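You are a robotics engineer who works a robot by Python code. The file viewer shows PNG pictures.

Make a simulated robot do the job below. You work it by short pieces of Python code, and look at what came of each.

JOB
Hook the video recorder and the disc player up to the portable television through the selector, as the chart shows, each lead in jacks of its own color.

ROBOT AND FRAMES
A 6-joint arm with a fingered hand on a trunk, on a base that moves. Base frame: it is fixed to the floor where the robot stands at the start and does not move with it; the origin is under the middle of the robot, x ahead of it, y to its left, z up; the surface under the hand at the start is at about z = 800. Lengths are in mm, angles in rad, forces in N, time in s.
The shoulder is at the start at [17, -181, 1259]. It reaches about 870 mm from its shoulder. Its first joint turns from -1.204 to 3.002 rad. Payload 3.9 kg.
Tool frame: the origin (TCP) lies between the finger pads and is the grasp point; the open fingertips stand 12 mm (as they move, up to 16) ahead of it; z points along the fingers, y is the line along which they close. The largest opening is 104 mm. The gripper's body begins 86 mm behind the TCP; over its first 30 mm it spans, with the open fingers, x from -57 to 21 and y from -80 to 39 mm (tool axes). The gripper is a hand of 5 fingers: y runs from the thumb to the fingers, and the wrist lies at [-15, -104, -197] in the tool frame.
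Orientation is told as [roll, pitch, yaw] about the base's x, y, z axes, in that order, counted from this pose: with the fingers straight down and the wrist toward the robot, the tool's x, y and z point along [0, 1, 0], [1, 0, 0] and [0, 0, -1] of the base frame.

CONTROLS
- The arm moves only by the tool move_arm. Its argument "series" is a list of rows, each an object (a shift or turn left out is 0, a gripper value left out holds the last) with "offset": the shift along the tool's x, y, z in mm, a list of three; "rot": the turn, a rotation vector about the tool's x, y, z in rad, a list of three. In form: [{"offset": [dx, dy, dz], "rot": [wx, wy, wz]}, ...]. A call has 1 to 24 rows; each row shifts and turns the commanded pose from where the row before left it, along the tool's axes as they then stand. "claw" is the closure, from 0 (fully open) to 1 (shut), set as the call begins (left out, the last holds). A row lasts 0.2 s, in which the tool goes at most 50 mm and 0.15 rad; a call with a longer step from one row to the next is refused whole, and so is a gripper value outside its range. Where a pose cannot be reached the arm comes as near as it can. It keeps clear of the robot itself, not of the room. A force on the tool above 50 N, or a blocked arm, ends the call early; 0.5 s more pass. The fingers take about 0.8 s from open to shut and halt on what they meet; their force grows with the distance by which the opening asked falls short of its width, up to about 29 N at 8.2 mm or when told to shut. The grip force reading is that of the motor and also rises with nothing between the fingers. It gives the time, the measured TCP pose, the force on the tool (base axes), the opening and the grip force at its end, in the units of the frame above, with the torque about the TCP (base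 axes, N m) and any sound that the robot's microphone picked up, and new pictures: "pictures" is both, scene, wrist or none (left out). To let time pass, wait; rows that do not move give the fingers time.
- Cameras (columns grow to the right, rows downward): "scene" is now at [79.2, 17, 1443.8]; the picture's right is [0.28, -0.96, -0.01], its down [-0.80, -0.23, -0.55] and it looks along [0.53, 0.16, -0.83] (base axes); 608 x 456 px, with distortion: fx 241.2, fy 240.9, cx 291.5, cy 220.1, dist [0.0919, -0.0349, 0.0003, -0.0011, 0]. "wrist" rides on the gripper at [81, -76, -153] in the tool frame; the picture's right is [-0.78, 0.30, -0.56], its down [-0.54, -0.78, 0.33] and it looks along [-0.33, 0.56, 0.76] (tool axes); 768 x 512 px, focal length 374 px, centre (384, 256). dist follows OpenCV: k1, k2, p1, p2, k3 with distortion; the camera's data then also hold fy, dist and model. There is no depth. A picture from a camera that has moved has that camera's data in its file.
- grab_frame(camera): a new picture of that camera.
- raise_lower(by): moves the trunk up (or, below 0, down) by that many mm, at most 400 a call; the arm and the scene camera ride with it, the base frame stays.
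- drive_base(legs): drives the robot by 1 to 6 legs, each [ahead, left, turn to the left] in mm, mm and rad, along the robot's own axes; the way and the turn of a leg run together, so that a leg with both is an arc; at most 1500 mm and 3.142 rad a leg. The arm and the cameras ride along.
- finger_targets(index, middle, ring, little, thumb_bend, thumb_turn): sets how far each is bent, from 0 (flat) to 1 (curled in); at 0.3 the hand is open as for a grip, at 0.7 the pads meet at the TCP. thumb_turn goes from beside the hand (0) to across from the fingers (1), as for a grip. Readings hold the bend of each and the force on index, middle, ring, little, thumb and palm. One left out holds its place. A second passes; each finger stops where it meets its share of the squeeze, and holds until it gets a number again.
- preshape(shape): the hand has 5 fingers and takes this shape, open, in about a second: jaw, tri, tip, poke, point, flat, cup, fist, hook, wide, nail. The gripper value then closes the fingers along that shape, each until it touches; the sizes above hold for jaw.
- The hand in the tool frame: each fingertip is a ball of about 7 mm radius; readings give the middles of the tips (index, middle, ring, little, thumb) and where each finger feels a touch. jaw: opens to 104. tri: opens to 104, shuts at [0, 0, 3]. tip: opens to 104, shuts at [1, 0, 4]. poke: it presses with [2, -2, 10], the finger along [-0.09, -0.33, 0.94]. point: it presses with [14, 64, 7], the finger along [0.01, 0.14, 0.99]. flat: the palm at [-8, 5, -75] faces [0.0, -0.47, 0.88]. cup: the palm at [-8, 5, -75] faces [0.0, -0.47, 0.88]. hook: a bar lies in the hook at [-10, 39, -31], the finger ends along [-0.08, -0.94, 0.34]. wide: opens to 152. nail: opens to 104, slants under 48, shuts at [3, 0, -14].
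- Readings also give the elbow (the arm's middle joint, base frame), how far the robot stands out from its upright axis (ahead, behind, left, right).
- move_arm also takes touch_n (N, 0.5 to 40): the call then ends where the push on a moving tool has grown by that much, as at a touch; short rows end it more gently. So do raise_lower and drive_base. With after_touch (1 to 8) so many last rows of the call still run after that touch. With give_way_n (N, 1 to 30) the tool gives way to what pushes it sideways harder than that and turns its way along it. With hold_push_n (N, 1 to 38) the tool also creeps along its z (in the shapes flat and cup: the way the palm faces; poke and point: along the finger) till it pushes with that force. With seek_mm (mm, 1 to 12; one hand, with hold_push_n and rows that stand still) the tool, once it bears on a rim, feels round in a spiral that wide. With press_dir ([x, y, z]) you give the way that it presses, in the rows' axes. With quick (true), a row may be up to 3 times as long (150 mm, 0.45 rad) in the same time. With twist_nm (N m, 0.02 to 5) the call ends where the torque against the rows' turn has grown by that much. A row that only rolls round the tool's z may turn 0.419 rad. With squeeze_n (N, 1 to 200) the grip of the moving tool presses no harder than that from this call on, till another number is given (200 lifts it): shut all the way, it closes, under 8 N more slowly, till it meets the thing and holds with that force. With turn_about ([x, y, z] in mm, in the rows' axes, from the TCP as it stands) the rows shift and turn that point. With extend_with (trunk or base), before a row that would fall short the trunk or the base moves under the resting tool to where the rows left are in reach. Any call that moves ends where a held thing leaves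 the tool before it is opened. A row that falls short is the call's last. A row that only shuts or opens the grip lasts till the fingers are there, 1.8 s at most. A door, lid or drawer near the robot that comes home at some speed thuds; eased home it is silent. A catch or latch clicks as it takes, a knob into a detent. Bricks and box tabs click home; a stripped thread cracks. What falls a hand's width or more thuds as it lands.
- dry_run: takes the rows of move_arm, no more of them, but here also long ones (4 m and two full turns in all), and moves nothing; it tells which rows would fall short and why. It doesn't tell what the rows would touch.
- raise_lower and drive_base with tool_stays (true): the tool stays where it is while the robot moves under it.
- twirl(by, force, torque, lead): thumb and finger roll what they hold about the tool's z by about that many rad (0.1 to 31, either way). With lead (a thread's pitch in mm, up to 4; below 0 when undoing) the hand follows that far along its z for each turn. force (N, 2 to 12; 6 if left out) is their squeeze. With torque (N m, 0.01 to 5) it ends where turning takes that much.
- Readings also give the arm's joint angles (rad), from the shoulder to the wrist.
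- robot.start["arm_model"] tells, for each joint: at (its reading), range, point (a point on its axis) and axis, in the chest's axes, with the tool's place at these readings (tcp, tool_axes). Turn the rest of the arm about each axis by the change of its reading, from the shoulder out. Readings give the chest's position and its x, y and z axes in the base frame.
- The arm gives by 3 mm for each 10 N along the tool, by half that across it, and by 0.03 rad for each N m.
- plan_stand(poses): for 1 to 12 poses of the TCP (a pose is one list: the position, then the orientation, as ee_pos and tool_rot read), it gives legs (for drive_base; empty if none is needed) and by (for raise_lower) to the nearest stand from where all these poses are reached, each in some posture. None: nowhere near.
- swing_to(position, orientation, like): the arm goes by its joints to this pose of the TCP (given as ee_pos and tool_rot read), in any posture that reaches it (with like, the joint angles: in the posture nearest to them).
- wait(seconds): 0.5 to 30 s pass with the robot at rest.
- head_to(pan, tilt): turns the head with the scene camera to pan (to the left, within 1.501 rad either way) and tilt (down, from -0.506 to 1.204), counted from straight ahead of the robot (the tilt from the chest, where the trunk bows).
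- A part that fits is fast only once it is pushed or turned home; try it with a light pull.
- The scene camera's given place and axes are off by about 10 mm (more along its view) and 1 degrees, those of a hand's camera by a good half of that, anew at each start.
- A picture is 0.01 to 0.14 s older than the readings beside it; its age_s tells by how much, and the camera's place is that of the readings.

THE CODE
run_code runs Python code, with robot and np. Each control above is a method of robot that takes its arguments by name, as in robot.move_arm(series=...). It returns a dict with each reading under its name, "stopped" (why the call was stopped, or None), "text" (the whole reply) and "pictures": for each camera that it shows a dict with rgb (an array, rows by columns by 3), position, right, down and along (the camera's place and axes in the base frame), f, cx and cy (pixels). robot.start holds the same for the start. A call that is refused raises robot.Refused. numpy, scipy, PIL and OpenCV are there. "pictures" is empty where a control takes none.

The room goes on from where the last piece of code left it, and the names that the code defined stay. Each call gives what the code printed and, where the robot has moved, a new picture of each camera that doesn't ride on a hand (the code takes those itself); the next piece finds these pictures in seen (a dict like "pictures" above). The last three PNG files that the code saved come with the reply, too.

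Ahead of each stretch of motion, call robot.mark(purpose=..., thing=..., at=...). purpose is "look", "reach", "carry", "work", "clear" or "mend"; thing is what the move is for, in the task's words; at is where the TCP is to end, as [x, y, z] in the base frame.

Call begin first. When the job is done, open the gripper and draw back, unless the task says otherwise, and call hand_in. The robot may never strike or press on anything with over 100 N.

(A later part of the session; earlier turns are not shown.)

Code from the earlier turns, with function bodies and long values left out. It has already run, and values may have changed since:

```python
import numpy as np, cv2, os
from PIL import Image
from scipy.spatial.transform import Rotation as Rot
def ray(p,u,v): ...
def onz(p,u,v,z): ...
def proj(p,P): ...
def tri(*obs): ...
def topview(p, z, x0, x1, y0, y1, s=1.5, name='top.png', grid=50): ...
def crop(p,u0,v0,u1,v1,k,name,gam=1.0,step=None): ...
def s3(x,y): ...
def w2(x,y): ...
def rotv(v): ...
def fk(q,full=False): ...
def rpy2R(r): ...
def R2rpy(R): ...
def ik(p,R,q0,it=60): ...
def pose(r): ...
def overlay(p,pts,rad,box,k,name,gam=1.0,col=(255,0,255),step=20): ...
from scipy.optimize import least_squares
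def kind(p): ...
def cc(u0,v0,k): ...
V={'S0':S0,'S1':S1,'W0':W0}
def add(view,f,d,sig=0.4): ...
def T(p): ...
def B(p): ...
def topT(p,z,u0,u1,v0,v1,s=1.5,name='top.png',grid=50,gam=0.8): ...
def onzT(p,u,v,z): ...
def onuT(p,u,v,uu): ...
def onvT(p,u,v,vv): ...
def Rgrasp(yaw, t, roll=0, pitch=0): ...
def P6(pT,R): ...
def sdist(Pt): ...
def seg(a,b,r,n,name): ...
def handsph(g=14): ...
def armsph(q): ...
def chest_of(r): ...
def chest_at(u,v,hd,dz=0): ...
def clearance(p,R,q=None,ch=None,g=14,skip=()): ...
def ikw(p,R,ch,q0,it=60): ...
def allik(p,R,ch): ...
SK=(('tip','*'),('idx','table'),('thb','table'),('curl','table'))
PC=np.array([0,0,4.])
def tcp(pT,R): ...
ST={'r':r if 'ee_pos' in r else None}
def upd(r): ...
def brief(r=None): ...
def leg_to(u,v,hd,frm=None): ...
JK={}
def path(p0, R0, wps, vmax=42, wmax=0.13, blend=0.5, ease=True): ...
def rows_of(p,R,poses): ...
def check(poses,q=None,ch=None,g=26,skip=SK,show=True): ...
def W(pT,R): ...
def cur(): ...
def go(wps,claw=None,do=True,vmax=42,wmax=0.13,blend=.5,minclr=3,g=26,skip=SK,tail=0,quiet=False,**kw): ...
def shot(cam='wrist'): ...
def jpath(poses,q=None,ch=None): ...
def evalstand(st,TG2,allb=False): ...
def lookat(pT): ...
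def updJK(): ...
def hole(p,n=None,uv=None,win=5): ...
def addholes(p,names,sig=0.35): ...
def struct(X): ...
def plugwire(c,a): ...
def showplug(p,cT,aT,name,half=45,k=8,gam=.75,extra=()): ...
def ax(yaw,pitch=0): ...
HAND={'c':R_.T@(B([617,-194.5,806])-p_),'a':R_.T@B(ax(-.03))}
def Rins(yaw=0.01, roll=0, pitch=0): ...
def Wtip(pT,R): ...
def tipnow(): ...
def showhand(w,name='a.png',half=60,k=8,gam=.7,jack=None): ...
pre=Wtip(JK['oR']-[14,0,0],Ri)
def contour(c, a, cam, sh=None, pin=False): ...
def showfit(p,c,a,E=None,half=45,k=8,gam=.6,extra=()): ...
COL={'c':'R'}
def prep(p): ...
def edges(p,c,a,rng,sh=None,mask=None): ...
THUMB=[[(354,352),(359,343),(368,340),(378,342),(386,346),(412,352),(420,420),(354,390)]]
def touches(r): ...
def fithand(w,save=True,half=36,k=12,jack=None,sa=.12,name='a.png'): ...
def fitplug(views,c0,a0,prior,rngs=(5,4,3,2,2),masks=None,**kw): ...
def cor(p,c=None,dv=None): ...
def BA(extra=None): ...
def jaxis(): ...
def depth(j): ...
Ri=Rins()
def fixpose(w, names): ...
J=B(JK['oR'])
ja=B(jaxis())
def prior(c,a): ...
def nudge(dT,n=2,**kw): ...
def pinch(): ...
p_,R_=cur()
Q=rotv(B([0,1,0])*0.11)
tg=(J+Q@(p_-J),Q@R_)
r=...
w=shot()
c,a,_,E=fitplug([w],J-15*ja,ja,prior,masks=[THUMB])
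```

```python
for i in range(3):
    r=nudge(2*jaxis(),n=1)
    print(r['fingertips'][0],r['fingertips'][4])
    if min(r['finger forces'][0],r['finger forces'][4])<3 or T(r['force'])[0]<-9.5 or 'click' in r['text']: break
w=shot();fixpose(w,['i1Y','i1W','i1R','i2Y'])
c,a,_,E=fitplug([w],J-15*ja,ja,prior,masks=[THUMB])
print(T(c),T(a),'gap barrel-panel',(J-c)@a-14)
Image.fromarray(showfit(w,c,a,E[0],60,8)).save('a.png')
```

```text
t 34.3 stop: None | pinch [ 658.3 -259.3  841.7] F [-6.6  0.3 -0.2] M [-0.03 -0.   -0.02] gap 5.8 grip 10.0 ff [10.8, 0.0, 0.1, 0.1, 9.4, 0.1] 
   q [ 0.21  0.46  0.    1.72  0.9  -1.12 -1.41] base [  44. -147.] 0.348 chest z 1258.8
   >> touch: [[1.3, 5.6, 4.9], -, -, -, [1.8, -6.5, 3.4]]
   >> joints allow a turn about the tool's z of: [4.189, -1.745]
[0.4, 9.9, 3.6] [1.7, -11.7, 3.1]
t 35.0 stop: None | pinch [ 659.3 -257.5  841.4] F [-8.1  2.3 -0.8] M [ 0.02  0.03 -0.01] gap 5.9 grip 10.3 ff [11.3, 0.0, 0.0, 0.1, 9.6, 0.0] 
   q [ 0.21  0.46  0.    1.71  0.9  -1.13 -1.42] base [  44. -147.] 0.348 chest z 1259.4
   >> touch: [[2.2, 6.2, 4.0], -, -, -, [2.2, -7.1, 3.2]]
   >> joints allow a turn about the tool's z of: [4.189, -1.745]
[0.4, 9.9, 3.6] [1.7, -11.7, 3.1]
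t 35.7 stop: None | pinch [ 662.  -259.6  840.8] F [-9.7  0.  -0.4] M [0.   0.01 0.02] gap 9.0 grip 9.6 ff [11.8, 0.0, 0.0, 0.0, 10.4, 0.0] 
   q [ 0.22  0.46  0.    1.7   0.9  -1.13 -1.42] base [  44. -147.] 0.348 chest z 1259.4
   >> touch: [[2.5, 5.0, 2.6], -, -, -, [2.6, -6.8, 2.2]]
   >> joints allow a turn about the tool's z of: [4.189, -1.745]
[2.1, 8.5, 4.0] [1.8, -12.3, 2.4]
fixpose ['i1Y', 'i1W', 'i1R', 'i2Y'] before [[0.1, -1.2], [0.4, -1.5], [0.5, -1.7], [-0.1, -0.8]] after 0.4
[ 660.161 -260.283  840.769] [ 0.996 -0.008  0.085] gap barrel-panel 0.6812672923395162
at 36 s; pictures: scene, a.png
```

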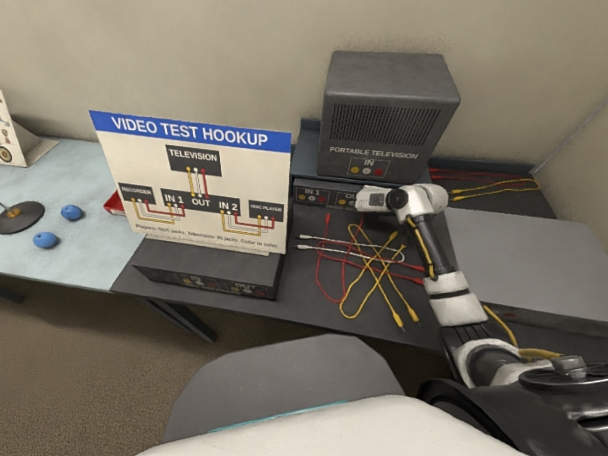

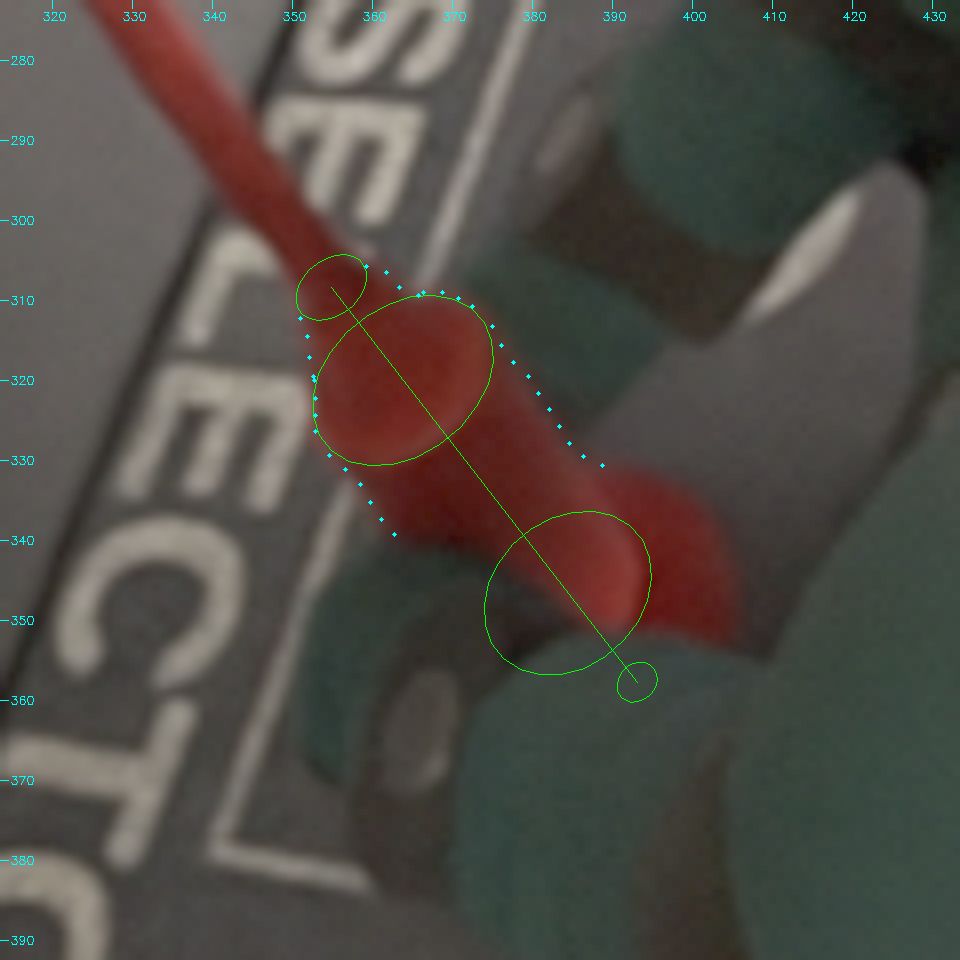

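```python
robot.mark(purpose='work',thing='red plug, light pull',at=(cur()[0]-B([8,0,0])).tolist())
r=nudge(-6*jaxis(),n=2)
for i in range(3):
    r=nudge(-1.5*jaxis(),n=1)
    if T(r['force'])[0]>2.5: break
w=shot();fixpose(w,['i1Y','i1W','i1R','i2Y'])
c,a,_,E=fitplug([w],J-15*ja,ja,prior,masks=[THUMB])
print(T(c),T(a),'gap barrel-panel',(J-c)@a-14)
Image.fromarray(showfit(w,c,a,E[0],60,8)).save('a.png')
```

```text
t 36.4 stop: None | pinch [ 658.8 -259.7  841.8] F [-0.4  1.6 -1.1] M [0.03 0.02 0.03] gap 9.0 grip 10.0 ff [10.7, 0.0, 0.0, 0.0, 9.5, 0.0] 
   q [ 0.2   0.46  0.    1.72  0.9  -1.12 -1.41] base [  44. -148.] 0.348 chest z 1259.4
   >> touch: [[1.8, 5.3, 3.2], -, -, -, [1.6, -7.3, 2.6]]
   >> joints allow a turn about the tool's z of: [4.189, -1.745]
t 36.8 stop: None | pinch [ 658.4 -259.8  841.8] F [ 1.7  1.7 -2.5] M [0.   0.   0.02] gap 9.0 grip 10.2 ff [10.2, 0.0, 0.1, 0.1, 9.3, 0.0] 
   q [ 0.2   0.46  0.    1.72  0.89 -1.12 -1.41] base [  44. -148.] 0.348 chest z 1259.4
   >> touch: [[1.4, 5.0, 4.3], -, -, -, [0.5, -6.6, 2.0]]
   >> joints allow a turn about the tool's z of: [4.189, -1.745]
t 37.3 stop: None | pinch [ 659.7 -259.9  841.5] F [ 3.4  1.  -1.9] M [ 0.   -0.03  0.  ] gap 9.0 grip 9.9 ff [9.9, 0.0, 0.1, 0.0, 9.4, 0.1] 
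   q [ 0.2   0.46  0.    1.72  0.89 -1.12 -1.41] base [  44. -148.] 0.348 chest z 1259.4
   >> touch: [[1.3, 4.6, 3.1], -, -, -, [0.4, -7.4, 2.2]]
   >> joints allow a turn about the tool's z of: [4.189, -1.745]
fixpose ['i1Y', 'i1W', 'i1R', 'i2Y'] before [[0.7, -0.4], [1.1, -0.5], [1.2, -1.0], [1.1, 0.3]] after 0.5
[ 659.072 -260.875  841.857] [0.999 0.032 0.012] gap barrel-panel 1.721785763804741
at 37 s; pictures: scene, a.png
```

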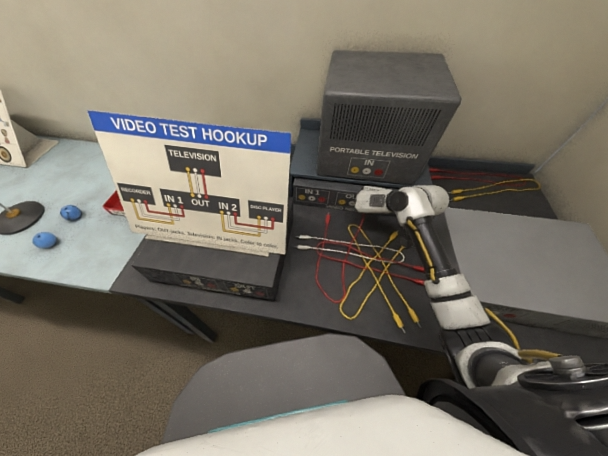

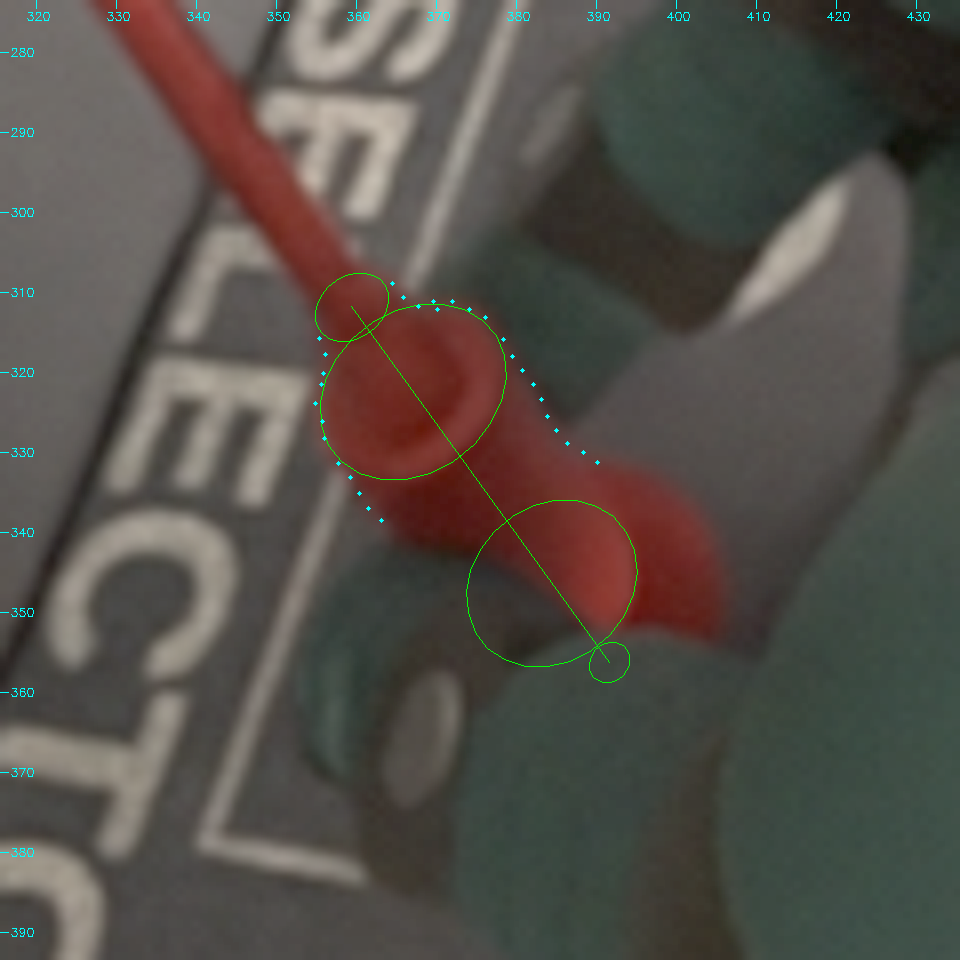

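```python
topT(V['S4'],806,280,700,-500,0,3,'b.png')
Rg=Rgrasp(-0.5,138)
robot.mark(purpose='clear',thing='red plug in selector OUT',at=tcp((630,-260,890),cur()[1]).tolist())
r=upd(robot.move_arm(series=[{'offset':[0,0,0]}],claw=0.78));brief()
p_,R_=cur()
hov=W((575,-350,880),Rg)
robot.mark(purpose='reach',thing='yellow lead, first plug',at=hov[0].tolist())
r=go([(p_+B([-25,0,50]),R_),hov],vmax=30,minclr=0)
w=shot();crop(w,0,0,768,512,2,'a.png',gam=.8,step=50);
```

```text
t 38.7 stop: None | pinch [ 657.1 -259.7  841.6] F [-0.2 -0.5  0.1] M [ 0.02 -0.   -0.02] gap 24.6 grip 0.0 ff [0.0, 0.1, 0.0, 0.1, 0.0, 0.1] 
   q [ 0.2   0.46  0.    1.73  0.89 -1.12 -1.41] base [  44. -147.] 0.348 chest z 1259.4
   >> mean force: [0.44, 0.04, -0.27]
   >> joints allow a turn about the tool's z of: [4.189, -1.745]
rows 8 ik err 0.0 jump 0.16 q end [-0.28  0.62  0.    2.14  0.25 -0.85 -0.55] [(15.0, 'curl', 'sel', 0), (35.0, 'curl', 'shelf', 0), (38.0, 'curl', 'tv', 0), (106.0, 'thb', 'disc', 7)]
t 41.5 stop: None | pinch [ 575.2 -351.2  879.6] F [ 0.4  0.5 -0.2] M [ 0.    0.02 -0.01] gap 24.5 grip 0.2 ff [0.0, 0.0, 0.0, 0.0, 0.0, 0.0] 
   q [-0.28  0.61  0.    2.15  0.24 -0.86 -0.55] base [  44. -147.] 0.348 chest z 1259.2
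   >> joints allow a turn about the tool's z of: [1.745, -1.396]
   miss [ 0.2 -1.2 -0.4] [ 0.004 -0.003  0.004]
at 41 s; pictures: scene, b.png, a.png
```

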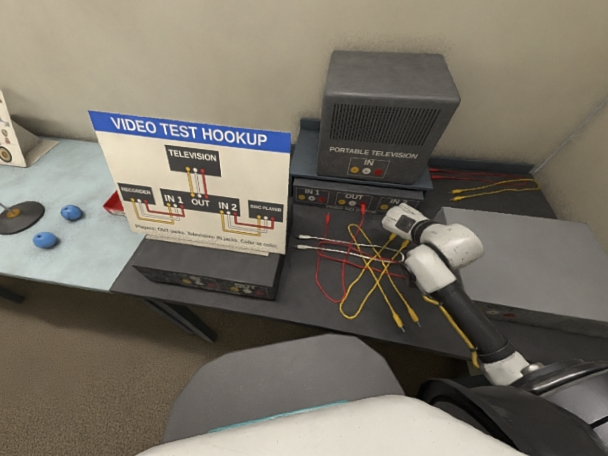

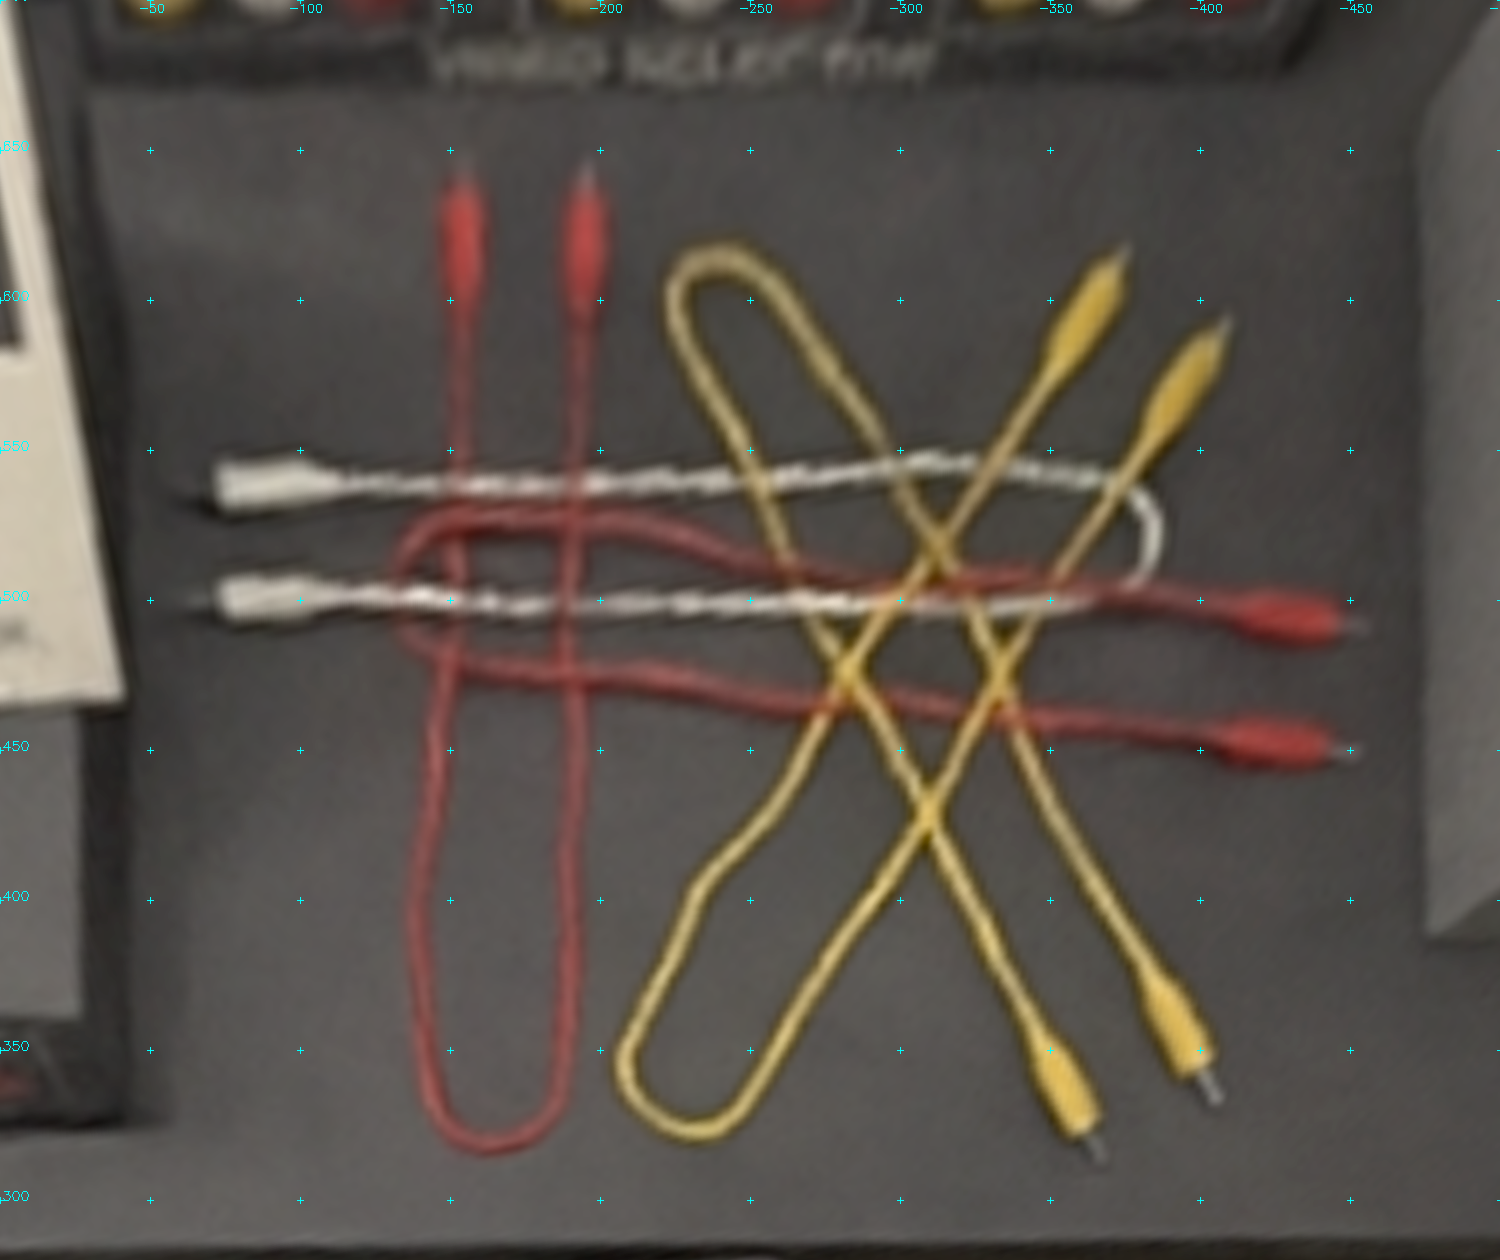

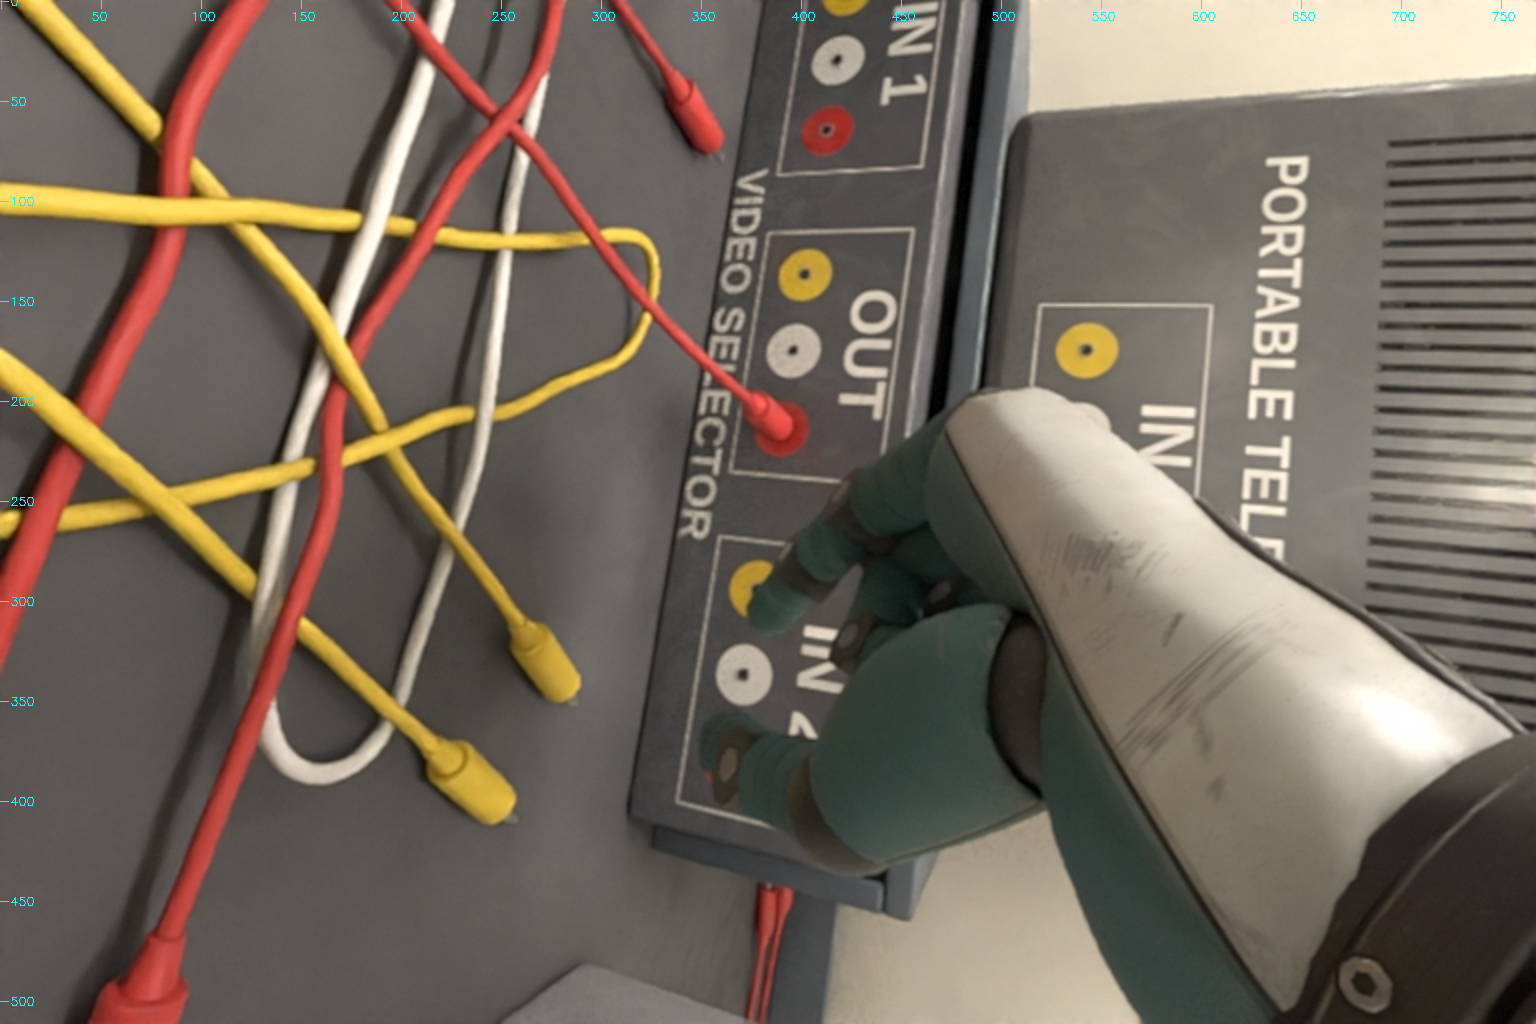

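```python
addholes(w,['i1W','i1R','oY','oW','i2W','tvY'])
P=BA(extra=struct);updJK()
def seat(w,j,col=None,name='a.png',half=30,k=12,show=True):
    COL['c']=col or j[-1];J=B(JK[j]);ja=B(jaxis())
    def prior(c,a):
        d=J-c;return np.r_[(d-(d@a)*a)/.3,(a-ja)/.12]
    c,a,_,E=fitplug([w],J-15*ja,ja,prior);aT=T(a)
    print(j,'gap',round((J-c)@a-14,1),'yaw,pitch',np.degrees([np.arctan2(aT[1],aT[0]),np.arcsin(aT[2])]).round(1),'n',round(E[0][2].sum()))
    th=np.linspace(0,2*np.pi,25)[:,None]
    im=showfit(w,c,a,E[0],half,k,extra=[B(JK[j]+12*(np.cos(th)*[0,1,0]+np.sin(th)*[0,0,1]))])
    if name: Image.fromarray(im).save(name)
    return im
def lying(views,cT,yaw,col,name='b.png',half=36,k=10,rngs=(7,6,5,4,3,2,2),z=805.7,sz=.3):
    COL['c']=col
    c,a,_,E=fitplug(views,B([cT[0],cT[1],z]),B(ax(yaw)),lambda c,a:np.array([(c[2]-z)/sz,a[2]/.03]),rngs=rngs)
    aT=T(a);yw=np.arctan2(aT[1],aT[0]);print('lying',T(c).round(1),'yaw',round(yw,3),'pitch',round(aT[2],3),'n',[round(e[2].sum()) for e in E])
    if name: Image.fromarray(np.hstack([showfit(v,c,a,e,half,k) for v,e in zip(views,E)])).save(name)
    return T(c),yw
seat(w,'oR')
cY,yY=lying([w,V['W2']],(591,-361),-.55,'Y')
robot.mark(purpose='reach',thing='yellow lead, first plug',at=tcp(cY,Rg).tolist())
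r=upd(robot.preshape(shape='nail'));print(r['fingertips'])
```

```text
W17 i1W [418.5  29.4] off [ 0.3 -0.7] str 51
W17 i1R [413.   64.5] off [ 0.1 -0.5] str 37
W17 oY [401.8 136.7] off [-0.1 -0.1] str 52
W17 oW [396.  174.8] off [-0.2 -0.1] str 71
W17 i2W [371.2 336.5] off [-0.2 -0.5] str 57
W17 tvY [543.3 174.6] off [ 0.5 -0.2] str 54
rms 0.53 s [ 0.861  4.128 -4.472 -0.001 -0.005  0.019] w [ 2.5 -2.2 -2.9] [5.9 3.4 5.6] sd w [0.9 1.  1. ]
oR gap -2.9 yaw,pitch [-2.3  1.9] n 37
lying [ 593.2 -361.5  806.3] yaw -0.559 pitch -0.036 n [55, 56]
[[-0.6, 58.4, 3.3], [-8.3, -3.5, -47.1], [-25.1, -6.8, -54.5], [-35.9, -8.0, -62.3], [0.6, -58.1, 2.3]]
at 42 s; pictures: scene, a.png, b.png
```

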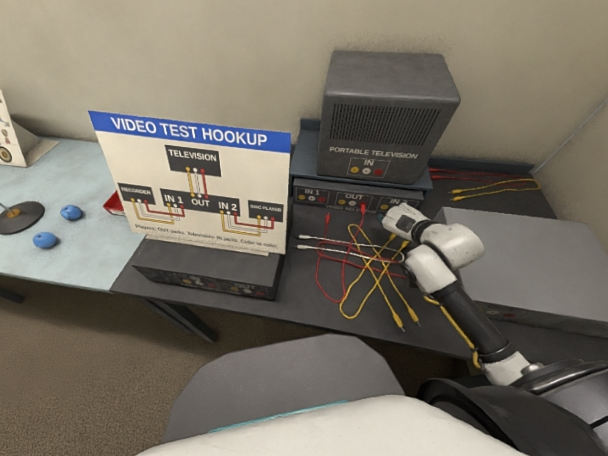

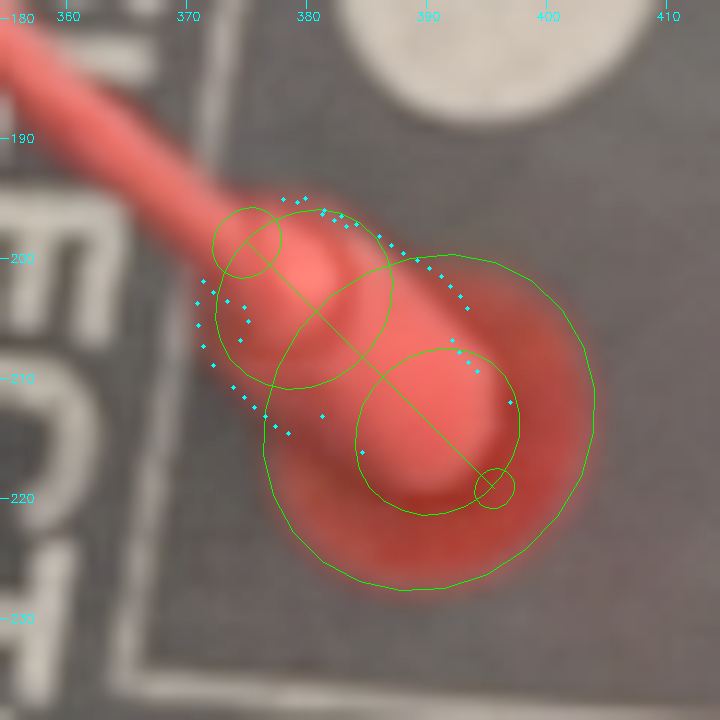

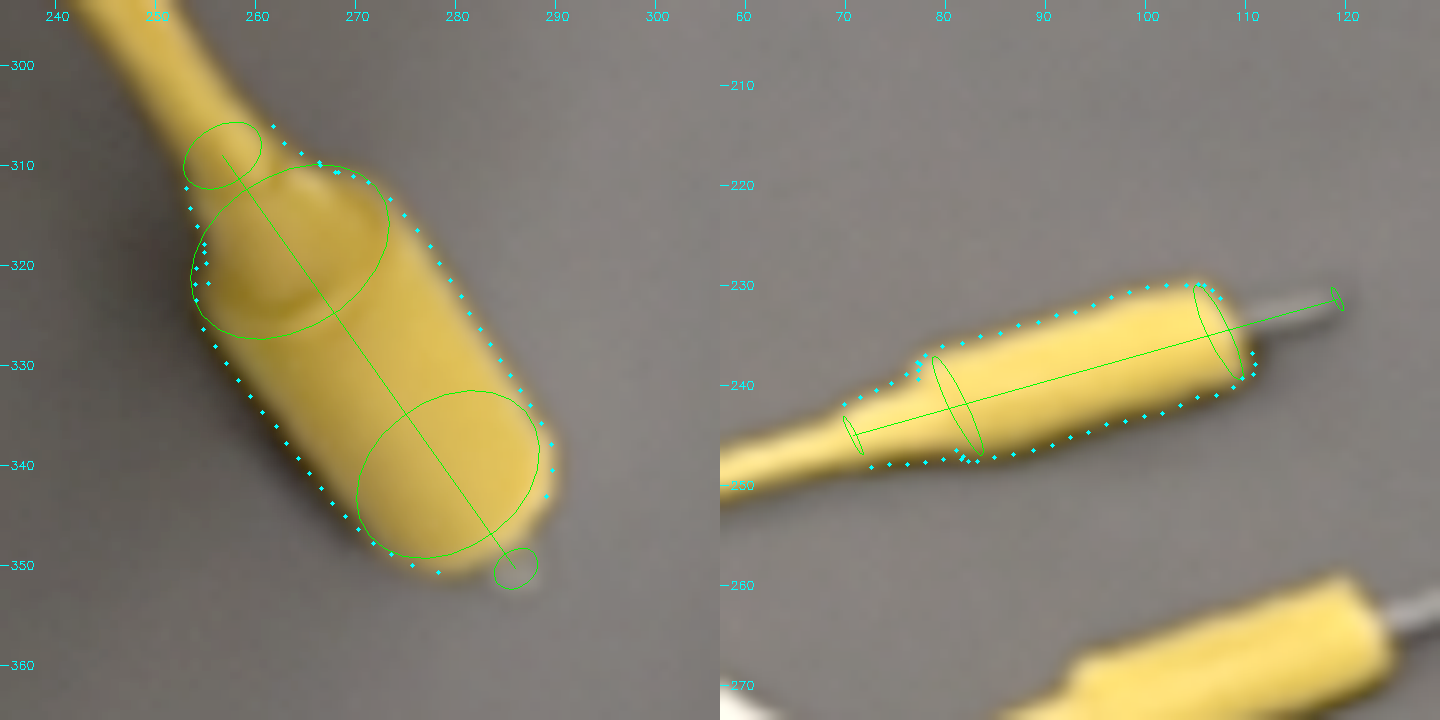

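```python
Rg=Rgrasp(yY,137)
PC=np.array([1.5,0,-4.])
r=go([W(cY-2*ax(yY)+[0,0,24],Rg)],claw=0.78,vmax=25,skip=SK);print(r['fingertips'],r['bend'])
w=shot();p_,R_=cur();tp=p_+np.array(r['fingertips'])@R_.T
overlay(cor(w),tp[[0,4]],6,(290,230,470,420),5.5,'a.png',gam=0.6)
cY2,yY2=lying([w],cY,yY,'Y')
```

```text
rows 4 ik err 0.0 jump 0.08 q end [-0.21  0.49  0.    1.92  0.19 -0.74 -0.64] [(59.0, 'curl', 'sel', 3), (61.0, 'cam', 'table', 3), (85.0, 'wrist', 'disc', 3), (98.0, 'curl', 'shelf', 1)]
t 43.7 stop: None | pinch [ 590.1 -358.7  828.1] F [-0.9 -0.4  0.2] M [ 0.03 -0.02  0.02] gap 31.6 grip 0.1 ff [0.0, 0.0, 0.1, 0.0, 0.0, 0.0] 
   q [-0.21  0.47  0.    1.93  0.18 -0.76 -0.65] base [  44. -147.] 0.348 chest z 1259.2
   >> joints allow a turn about the tool's z of: [3.491, -2.269]
   miss [-1.4  1.7 -2.2] [ 0.003  0.002 -0.005]
[[2.0, 20.8, -14.9], [-8.3, -3.5, -47.1], [-25.1, -6.8, -54.5], [-35.9, -8.0, -62.3], [1.9, -23.2, -14.7]] [0.71, 0.93, 0.95, 0.96, 0.45, 1.0]
lying [ 594.5 -362.4  805.7] yaw -0.564 pitch -0.041 n [50]
at 44 s; pictures: scene, a.png, b.png
```

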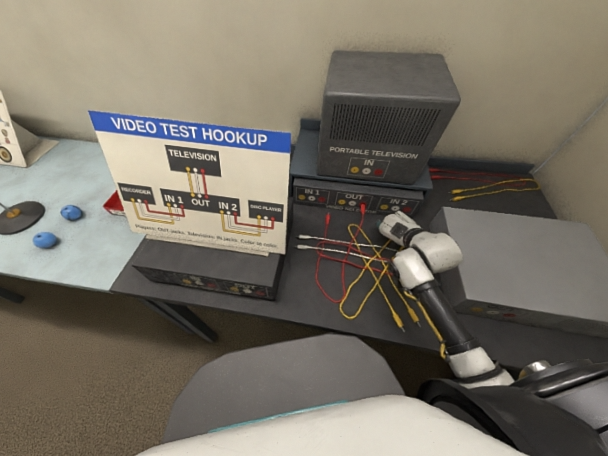

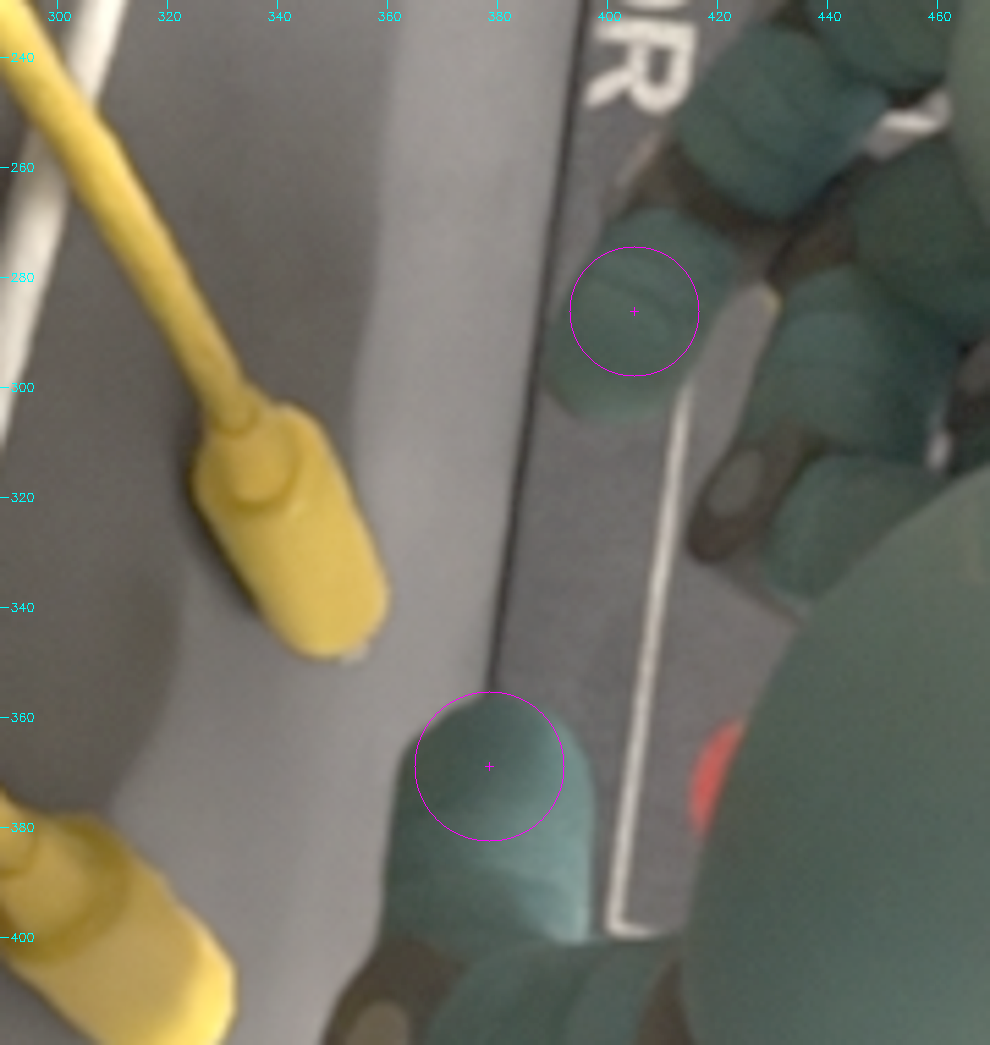

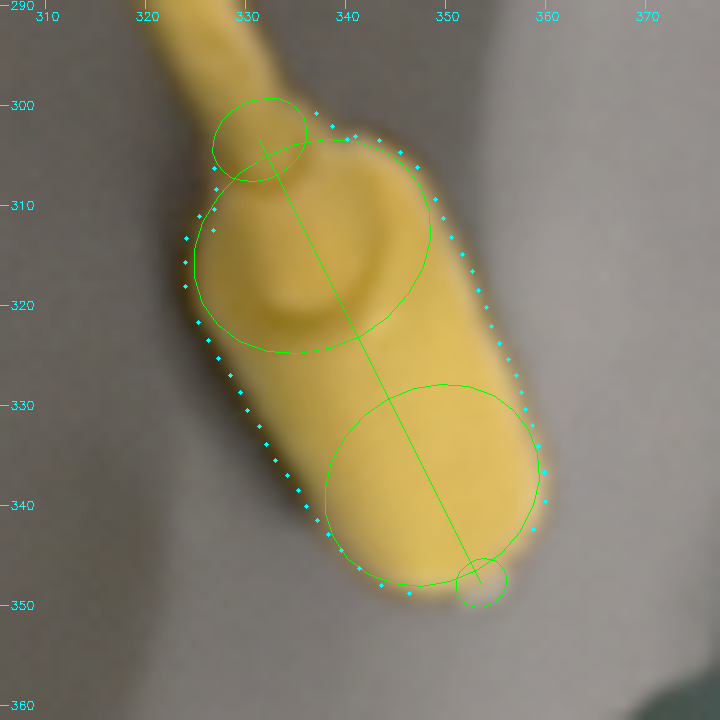

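```python
def toolray(w,u,v,x):
    p,R=pose(w['r']);o,d=ray(cor(w),u,v);o=R.T@(o-p);d=R.T@d;return (o+d*(x-o[0])/d[0]).round(1)
crop(w,320,190,520,470,4,'a.png',gam=.6,step=20)
print('nail thumb IP',toolray(w,358,416,10),'idx DIP',toolray(w,404,262,11))
print('tip open thumb IP',toolray(V['W4'],363.5,385,8),'idx DIP',toolray(V['W4'],393,275,9), 'closed',toolray(V['W7'],369.5,360,8))
s=shot('scene');crop(s,370,190,450,270,12,'b.png',gam=.7,step=10);
```

```text
nail thumb IP [ 10.  -46.8 -25.2] idx DIP [ 11.   26.8 -23. ]
tip open thumb IP [  8.  -33.7 -16.6] idx DIP [  9.   24.6 -11.3] closed [  8.  -22.8 -16.5]
at 44 s; pictures: a.png, b.png
```

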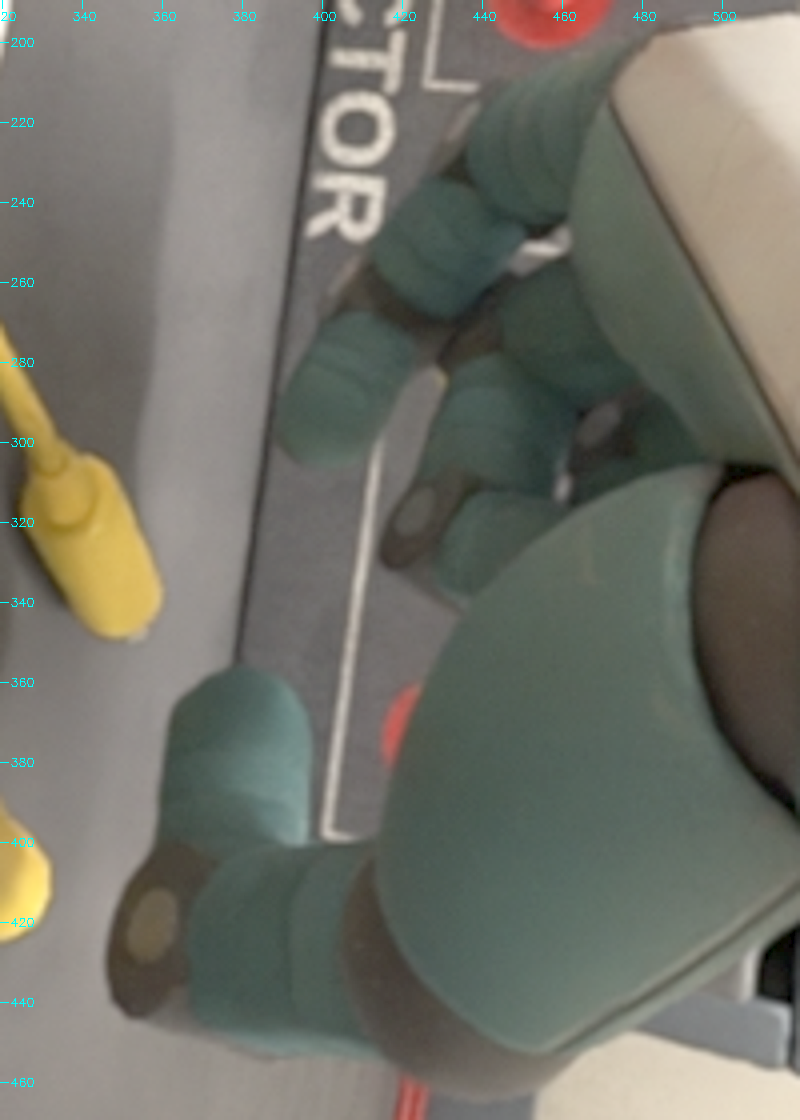

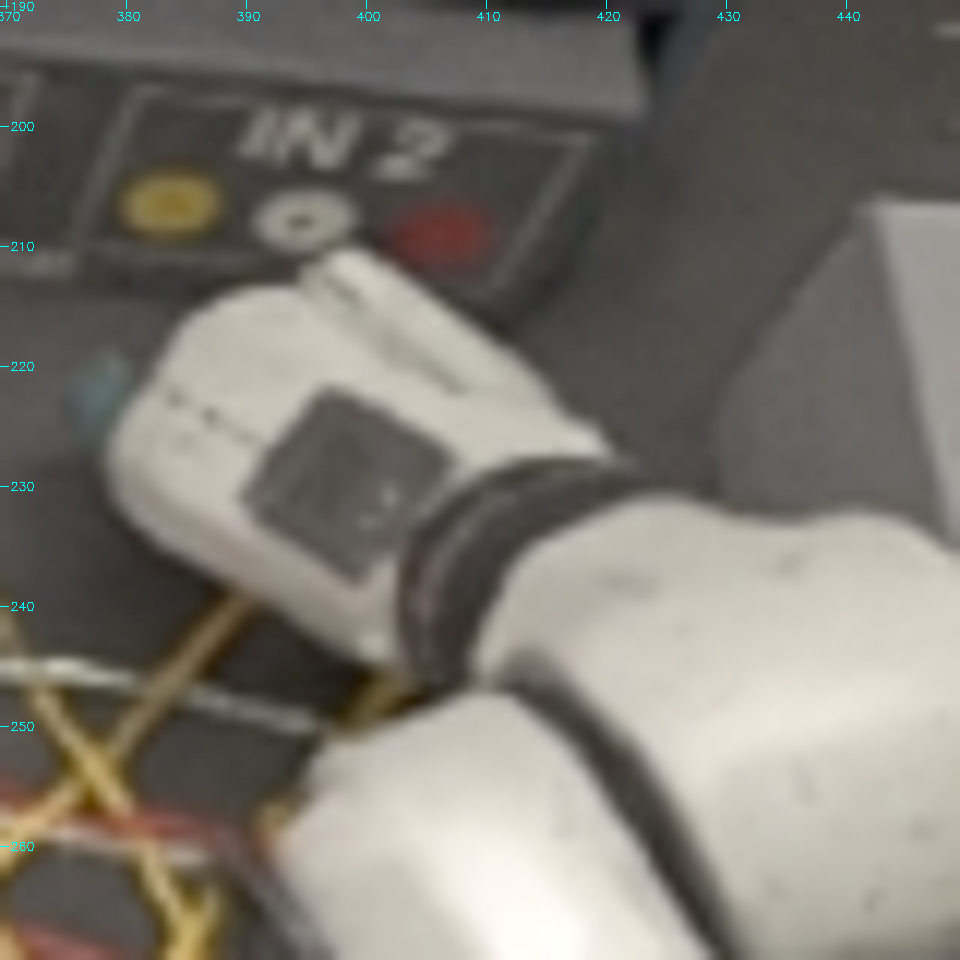

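```python
PC=np.array([0,0,4.])
def blendp(a,b,k): return (a[0]+(b[0]-a[0])*k,a[1]@rotv(Rot.from_matrix(a[1].T@b[1]).as_rotvec()*k))
def upd(r,pred=None,k=1.):
    if 'ee_pos' in r:
        ST['r']=r;ST['est']=pose(r) if pred is None else blendp(pred,pose(r),k)
    return r
def cur(): return ST['est']
ST['est']=pose(ST['r'])
def brief(r=None):
    r=r or ST['r'];p,R=pose(r);x,y,hd=r['robot x, y, heading']
    print('t',r['t'],'| pinch',T(p+R@PC).round(1),'F',T(r['force']).round(1),'gap',r['finger_gap'],'grip',r['finger_force'],'ff',r['finger forces'],'q',np.round(r['joint angles'],2)[[0,1,3,4,5,6]])
    std={'t','ee_pos','tool_rot','force','moment','finger_gap','finger_force','shape','bend','finger forces','fingertips','joint angles','elbow','trunk travel left (down, up)','robot x, y, heading','stands out','chest position','chest axes','head pan, tilt',"joints allow a turn about the tool's z of",'mean force'}
    for l in r['text'].split('\n'):
        if l.split(':')[0] not in std: print('   >>',l)
def go(wps,claw=None,do=True,vmax=42,wmax=0.13,blend=.5,minclr=3,g=26,skip=SK,tail=0,quiet=False,ease=True,dry=True,**kw):
    p,R=cur();ps=path(p,R,wps,vmax,wmax,blend,ease);e,c,q=check(ps,g=g,skip=skip,show=not quiet);rows=rows_of(p,R,ps)+[{'offset':[0,0,0]}]*tail
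    L=np.linalg.norm(wps[-1][0]-p)+200*np.linalg.norm(Rot.from_matrix(R.T@wps[-1][1]).as_rotvec())
    def dryrun():
        sub=ps if len(ps)<=24 else [ps[int(round(i))] for i in np.linspace(0,len(ps)-1,24)]
        return robot.dry_run(series=rows_of(p,R,sub))['text'].split('\n')[0]
    if not do: print(dryrun());return ps
    assert e<3 and c>=minclr,('plan fails',e,c)
    if dry and L>40:
        tx=dryrun();assert tx.startswith('every row'),tx
    for i in range(0,len(rows),24):
        a=dict(kw)
        if claw is not None: a['claw']=claw
        r=robot.move_arm(series=rows[i:i+24],**a)
        if r['stopped']: break
    upd(r,None if r['stopped'] else wps[-1],np.clip(.25+L/300,0,.9))
    brief();d=T(pose(r)[0]-wps[-1][0])
    if np.abs(d).max()>2.5: print('   miss',d.round(1))
    return r
def grip(claw,n=1,**kw):
    r=upd(robot.move_arm(series=[{'offset':[0,0,0]}]*n,claw=claw,**kw),cur(),.2);brief();return r
def nudge(dT,n=2,**kw):
    p,R=cur();r=robot.move_arm(series=[{'offset':(R.T@B(dT)/n).tolist()}]*n,**kw);upd(r,(p+B(dT),R),0.);brief();return r
def truepose(w):
    p,R=pose(w['r']);c0=cor(w,dv=np.zeros(6));c1=cor(w)
    M0=np.stack([c0['right'],c0['down'],c0['along']],1);M1=np.stack([c1['right'],c1['down'],c1['along']],1);Q=M1@M0.T
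    return c1['position']+Q@(p-c0['position']),Q@R
def fixpose(w,names,setest=True):
    obs=[(n,hole(w,n,win=7)) for n in names];obs=[(n,h_[0]) for n,h_ in obs if h_ is not None and h_[1]>12]
    if not obs: print('fixpose: no holes');return
    X=B(np.array([JK[n] for n,_ in obs]));uv=np.array([h_ for _,h_ in obs])
    f=lambda d:np.r_[((proj(cor(w,dv=d),X)-uv)/.4).ravel(),d/[.9,.9,.9,.003,.003,.003]]
    e0=(proj(cor(w,dv=np.zeros(6)),X)-uv);s=least_squares(f,np.zeros(6),x_scale=[1,1,1,.003,.003,.003],loss='soft_l1');w['dv']=s.x
    tp=truepose(w)
    print('fixpose',[n for n,_ in obs],'before',np.abs(e0).max().round(1),'after',np.abs(s.fun[:-6]*.4).max().round(1),'tcp shift',T(tp[0]-pose(w['r'])[0]).round(1),'vs est',T(tp[0]-cur()[0]).round(1))
    if setest: ST['est']=blendp(cur(),tp,.8)
r=nudge([0,0,8],1)
r=upd(robot.preshape(shape='tip'))
cY=(cY+cY2)/2;cY[2]=805.7
Rg=Rgrasp(yY,137);gp=cY-4*ax(yY)
r=go([W(gp+[0,0,20],Rg)],claw=0.79,vmax=12,tail=1)
r=go([W([gp[0],gp[1],805.3],Rg)],vmax=8,tail=1)
w=shot();cY2,yY2=lying([w],cY,yY,'Y',half=50,k=8)
```

```text
t 44.6 | pinch [ 597.9 -363.5  832.1] F [-0.7 -0.1  0.3] gap 22.7 grip 0.1 ff [0.0, 0.1, 0.1, 0.0, 0.1, 0.0] q [-0.21  0.49  1.96  0.18 -0.78 -0.63]
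rows 1 ik err 0.0 jump 0.03 q end [-0.22  0.47  0.    1.94  0.17 -0.74 -0.64] [(62.0, 'cam', 'table', 0), (66.0, 'curl', 'sel', 0), (88.0, 'wrist', 'disc', 0)]
t 46.4 | pinch [ 587.3 -360.9  824.7] F [0.2 0.4 0.1] gap 41.7 grip 0.1 ff [0.0, 0.1, 0.0, 0.0, 0.0, 0.0] q [-0.22  0.46  1.96  0.16 -0.76 -0.65]
   miss [-3.2 -1.1 -1. ]
rows 4 ik err 0.0 jump 0.03 q end [-0.22  0.44  0.    1.88  0.16 -0.69 -0.67] [(41.0, 'cam', 'table', 3), (66.0, 'curl', 'sel', 0), (77.0, 'wrist', 'disc', 3)]
t 48.1 | pinch [ 590.  -357.8  809. ] F [-0.6 -0.4  3.5] gap 19.6 grip 0.1 ff [2.9, 0.0, 0.0, 0.1, 0.6, 0.0] q [-0.22  0.43  1.91  0.15 -0.71 -0.68]
   >> touch: [[3.1, 19.3, 13.4], -, -, -, [3.5, -22.0, 12.3]]
   miss [-0.4  2.   3.7]
lying [ 594.7 -363.4  805.7] yaw -0.574 pitch -0.013 n [44]
at 48 s; pictures: scene, b.png
```

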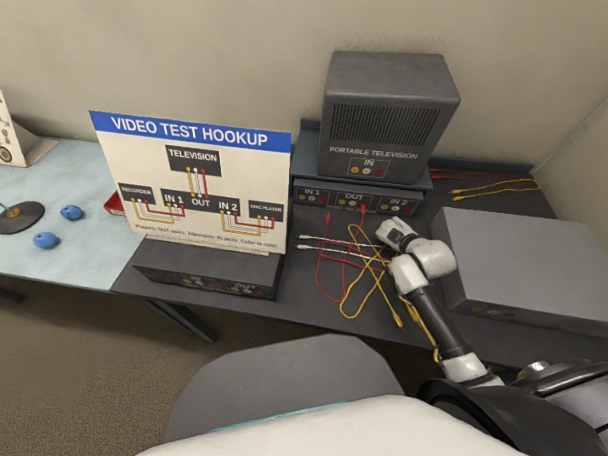

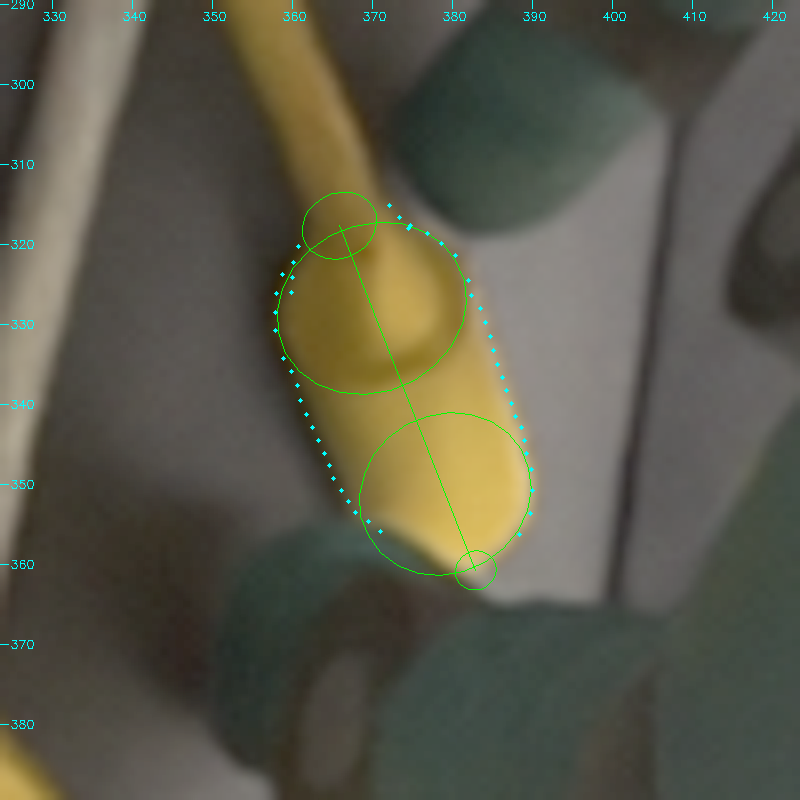

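```python
def sethand(cT,yaw):
    p,R=pose(ST['r']);c=R.T@(B(cT)-p);a=R.T@B(ax(yaw));c[1]=-.8;HAND.update(c=c,a=a);print('hand',c.round(1),a.round(3))
def delta():
    a=HAND['a'];n=np.array([a[2],0,-a[0]])*(1 if a[0]<0 else -1);d=HAND['c']-PC
    return round(float(d@n),1),round(float(d@a),1)
sethand(cY2,yY2)
r=grip(1.0,squeeze_n=9);print(r['fingertips'][0],r['fingertips'][4])
w=shot();COL['c']='Y';im1=fithand(w,name=None);print(delta())
assert min(r['finger forces'][0],r['finger forces'][4])>2
p_,R_=cur();Ri=Rins();pre=Wtip(JK['oY']-12*jaxis(),Ri)
robot.mark(purpose='carry',thing='yellow lead to selector OUT',at=pre[0].tolist())
ps=go([(p_+[0,0,45],R_),Wtip([630,-290,880],Ri),Wtip([640,-205,865],Ri),pre],do=False,vmax=25,g=14)
Image.fromarray(im1).save('a.png')
```

```text
hand [-2.7 -0.8 11.1] [-0.728 -0.02   0.685]
t 49.0 | pinch [ 589.8 -356.5  809. ] F [1.4 0.9 5.2] gap 0.0 grip 7.2 ff [6.8, 0.0, 0.1, 0.0, 2.0, 0.1] q [-0.22  0.42  1.9   0.15 -0.71 -0.68]
   >> touch: [[2.0, 13.3, 11.4], -, -, -, [1.3, -7.1, 4.6]]
[0.1, 11.2, 5.8] [-0.3, -12.8, 4.3]
in hand c [-7.  -0.4 15.4] a [-0.763 -0.162  0.626] mid touch [1.6 3.1 8. ] | yaw,pitch deg [-41.2   3.9] tip [ 620.  -380.8  807.2] tip shift [ 3.1 -5.8  1.5] n 33
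(4.4, 12.6)
Traceback (most recent call last):
  File "code44", line 10, in <module>
    assert min(r['finger forces'][0],r['finger forces'][4])>2
           ^^^^^^^^^^^^^^^^^^^^^^^^^^^^^^^^^^^^^^^^^^^^^^^^^^
AssertionError
at 49 s; pictures: scene
```

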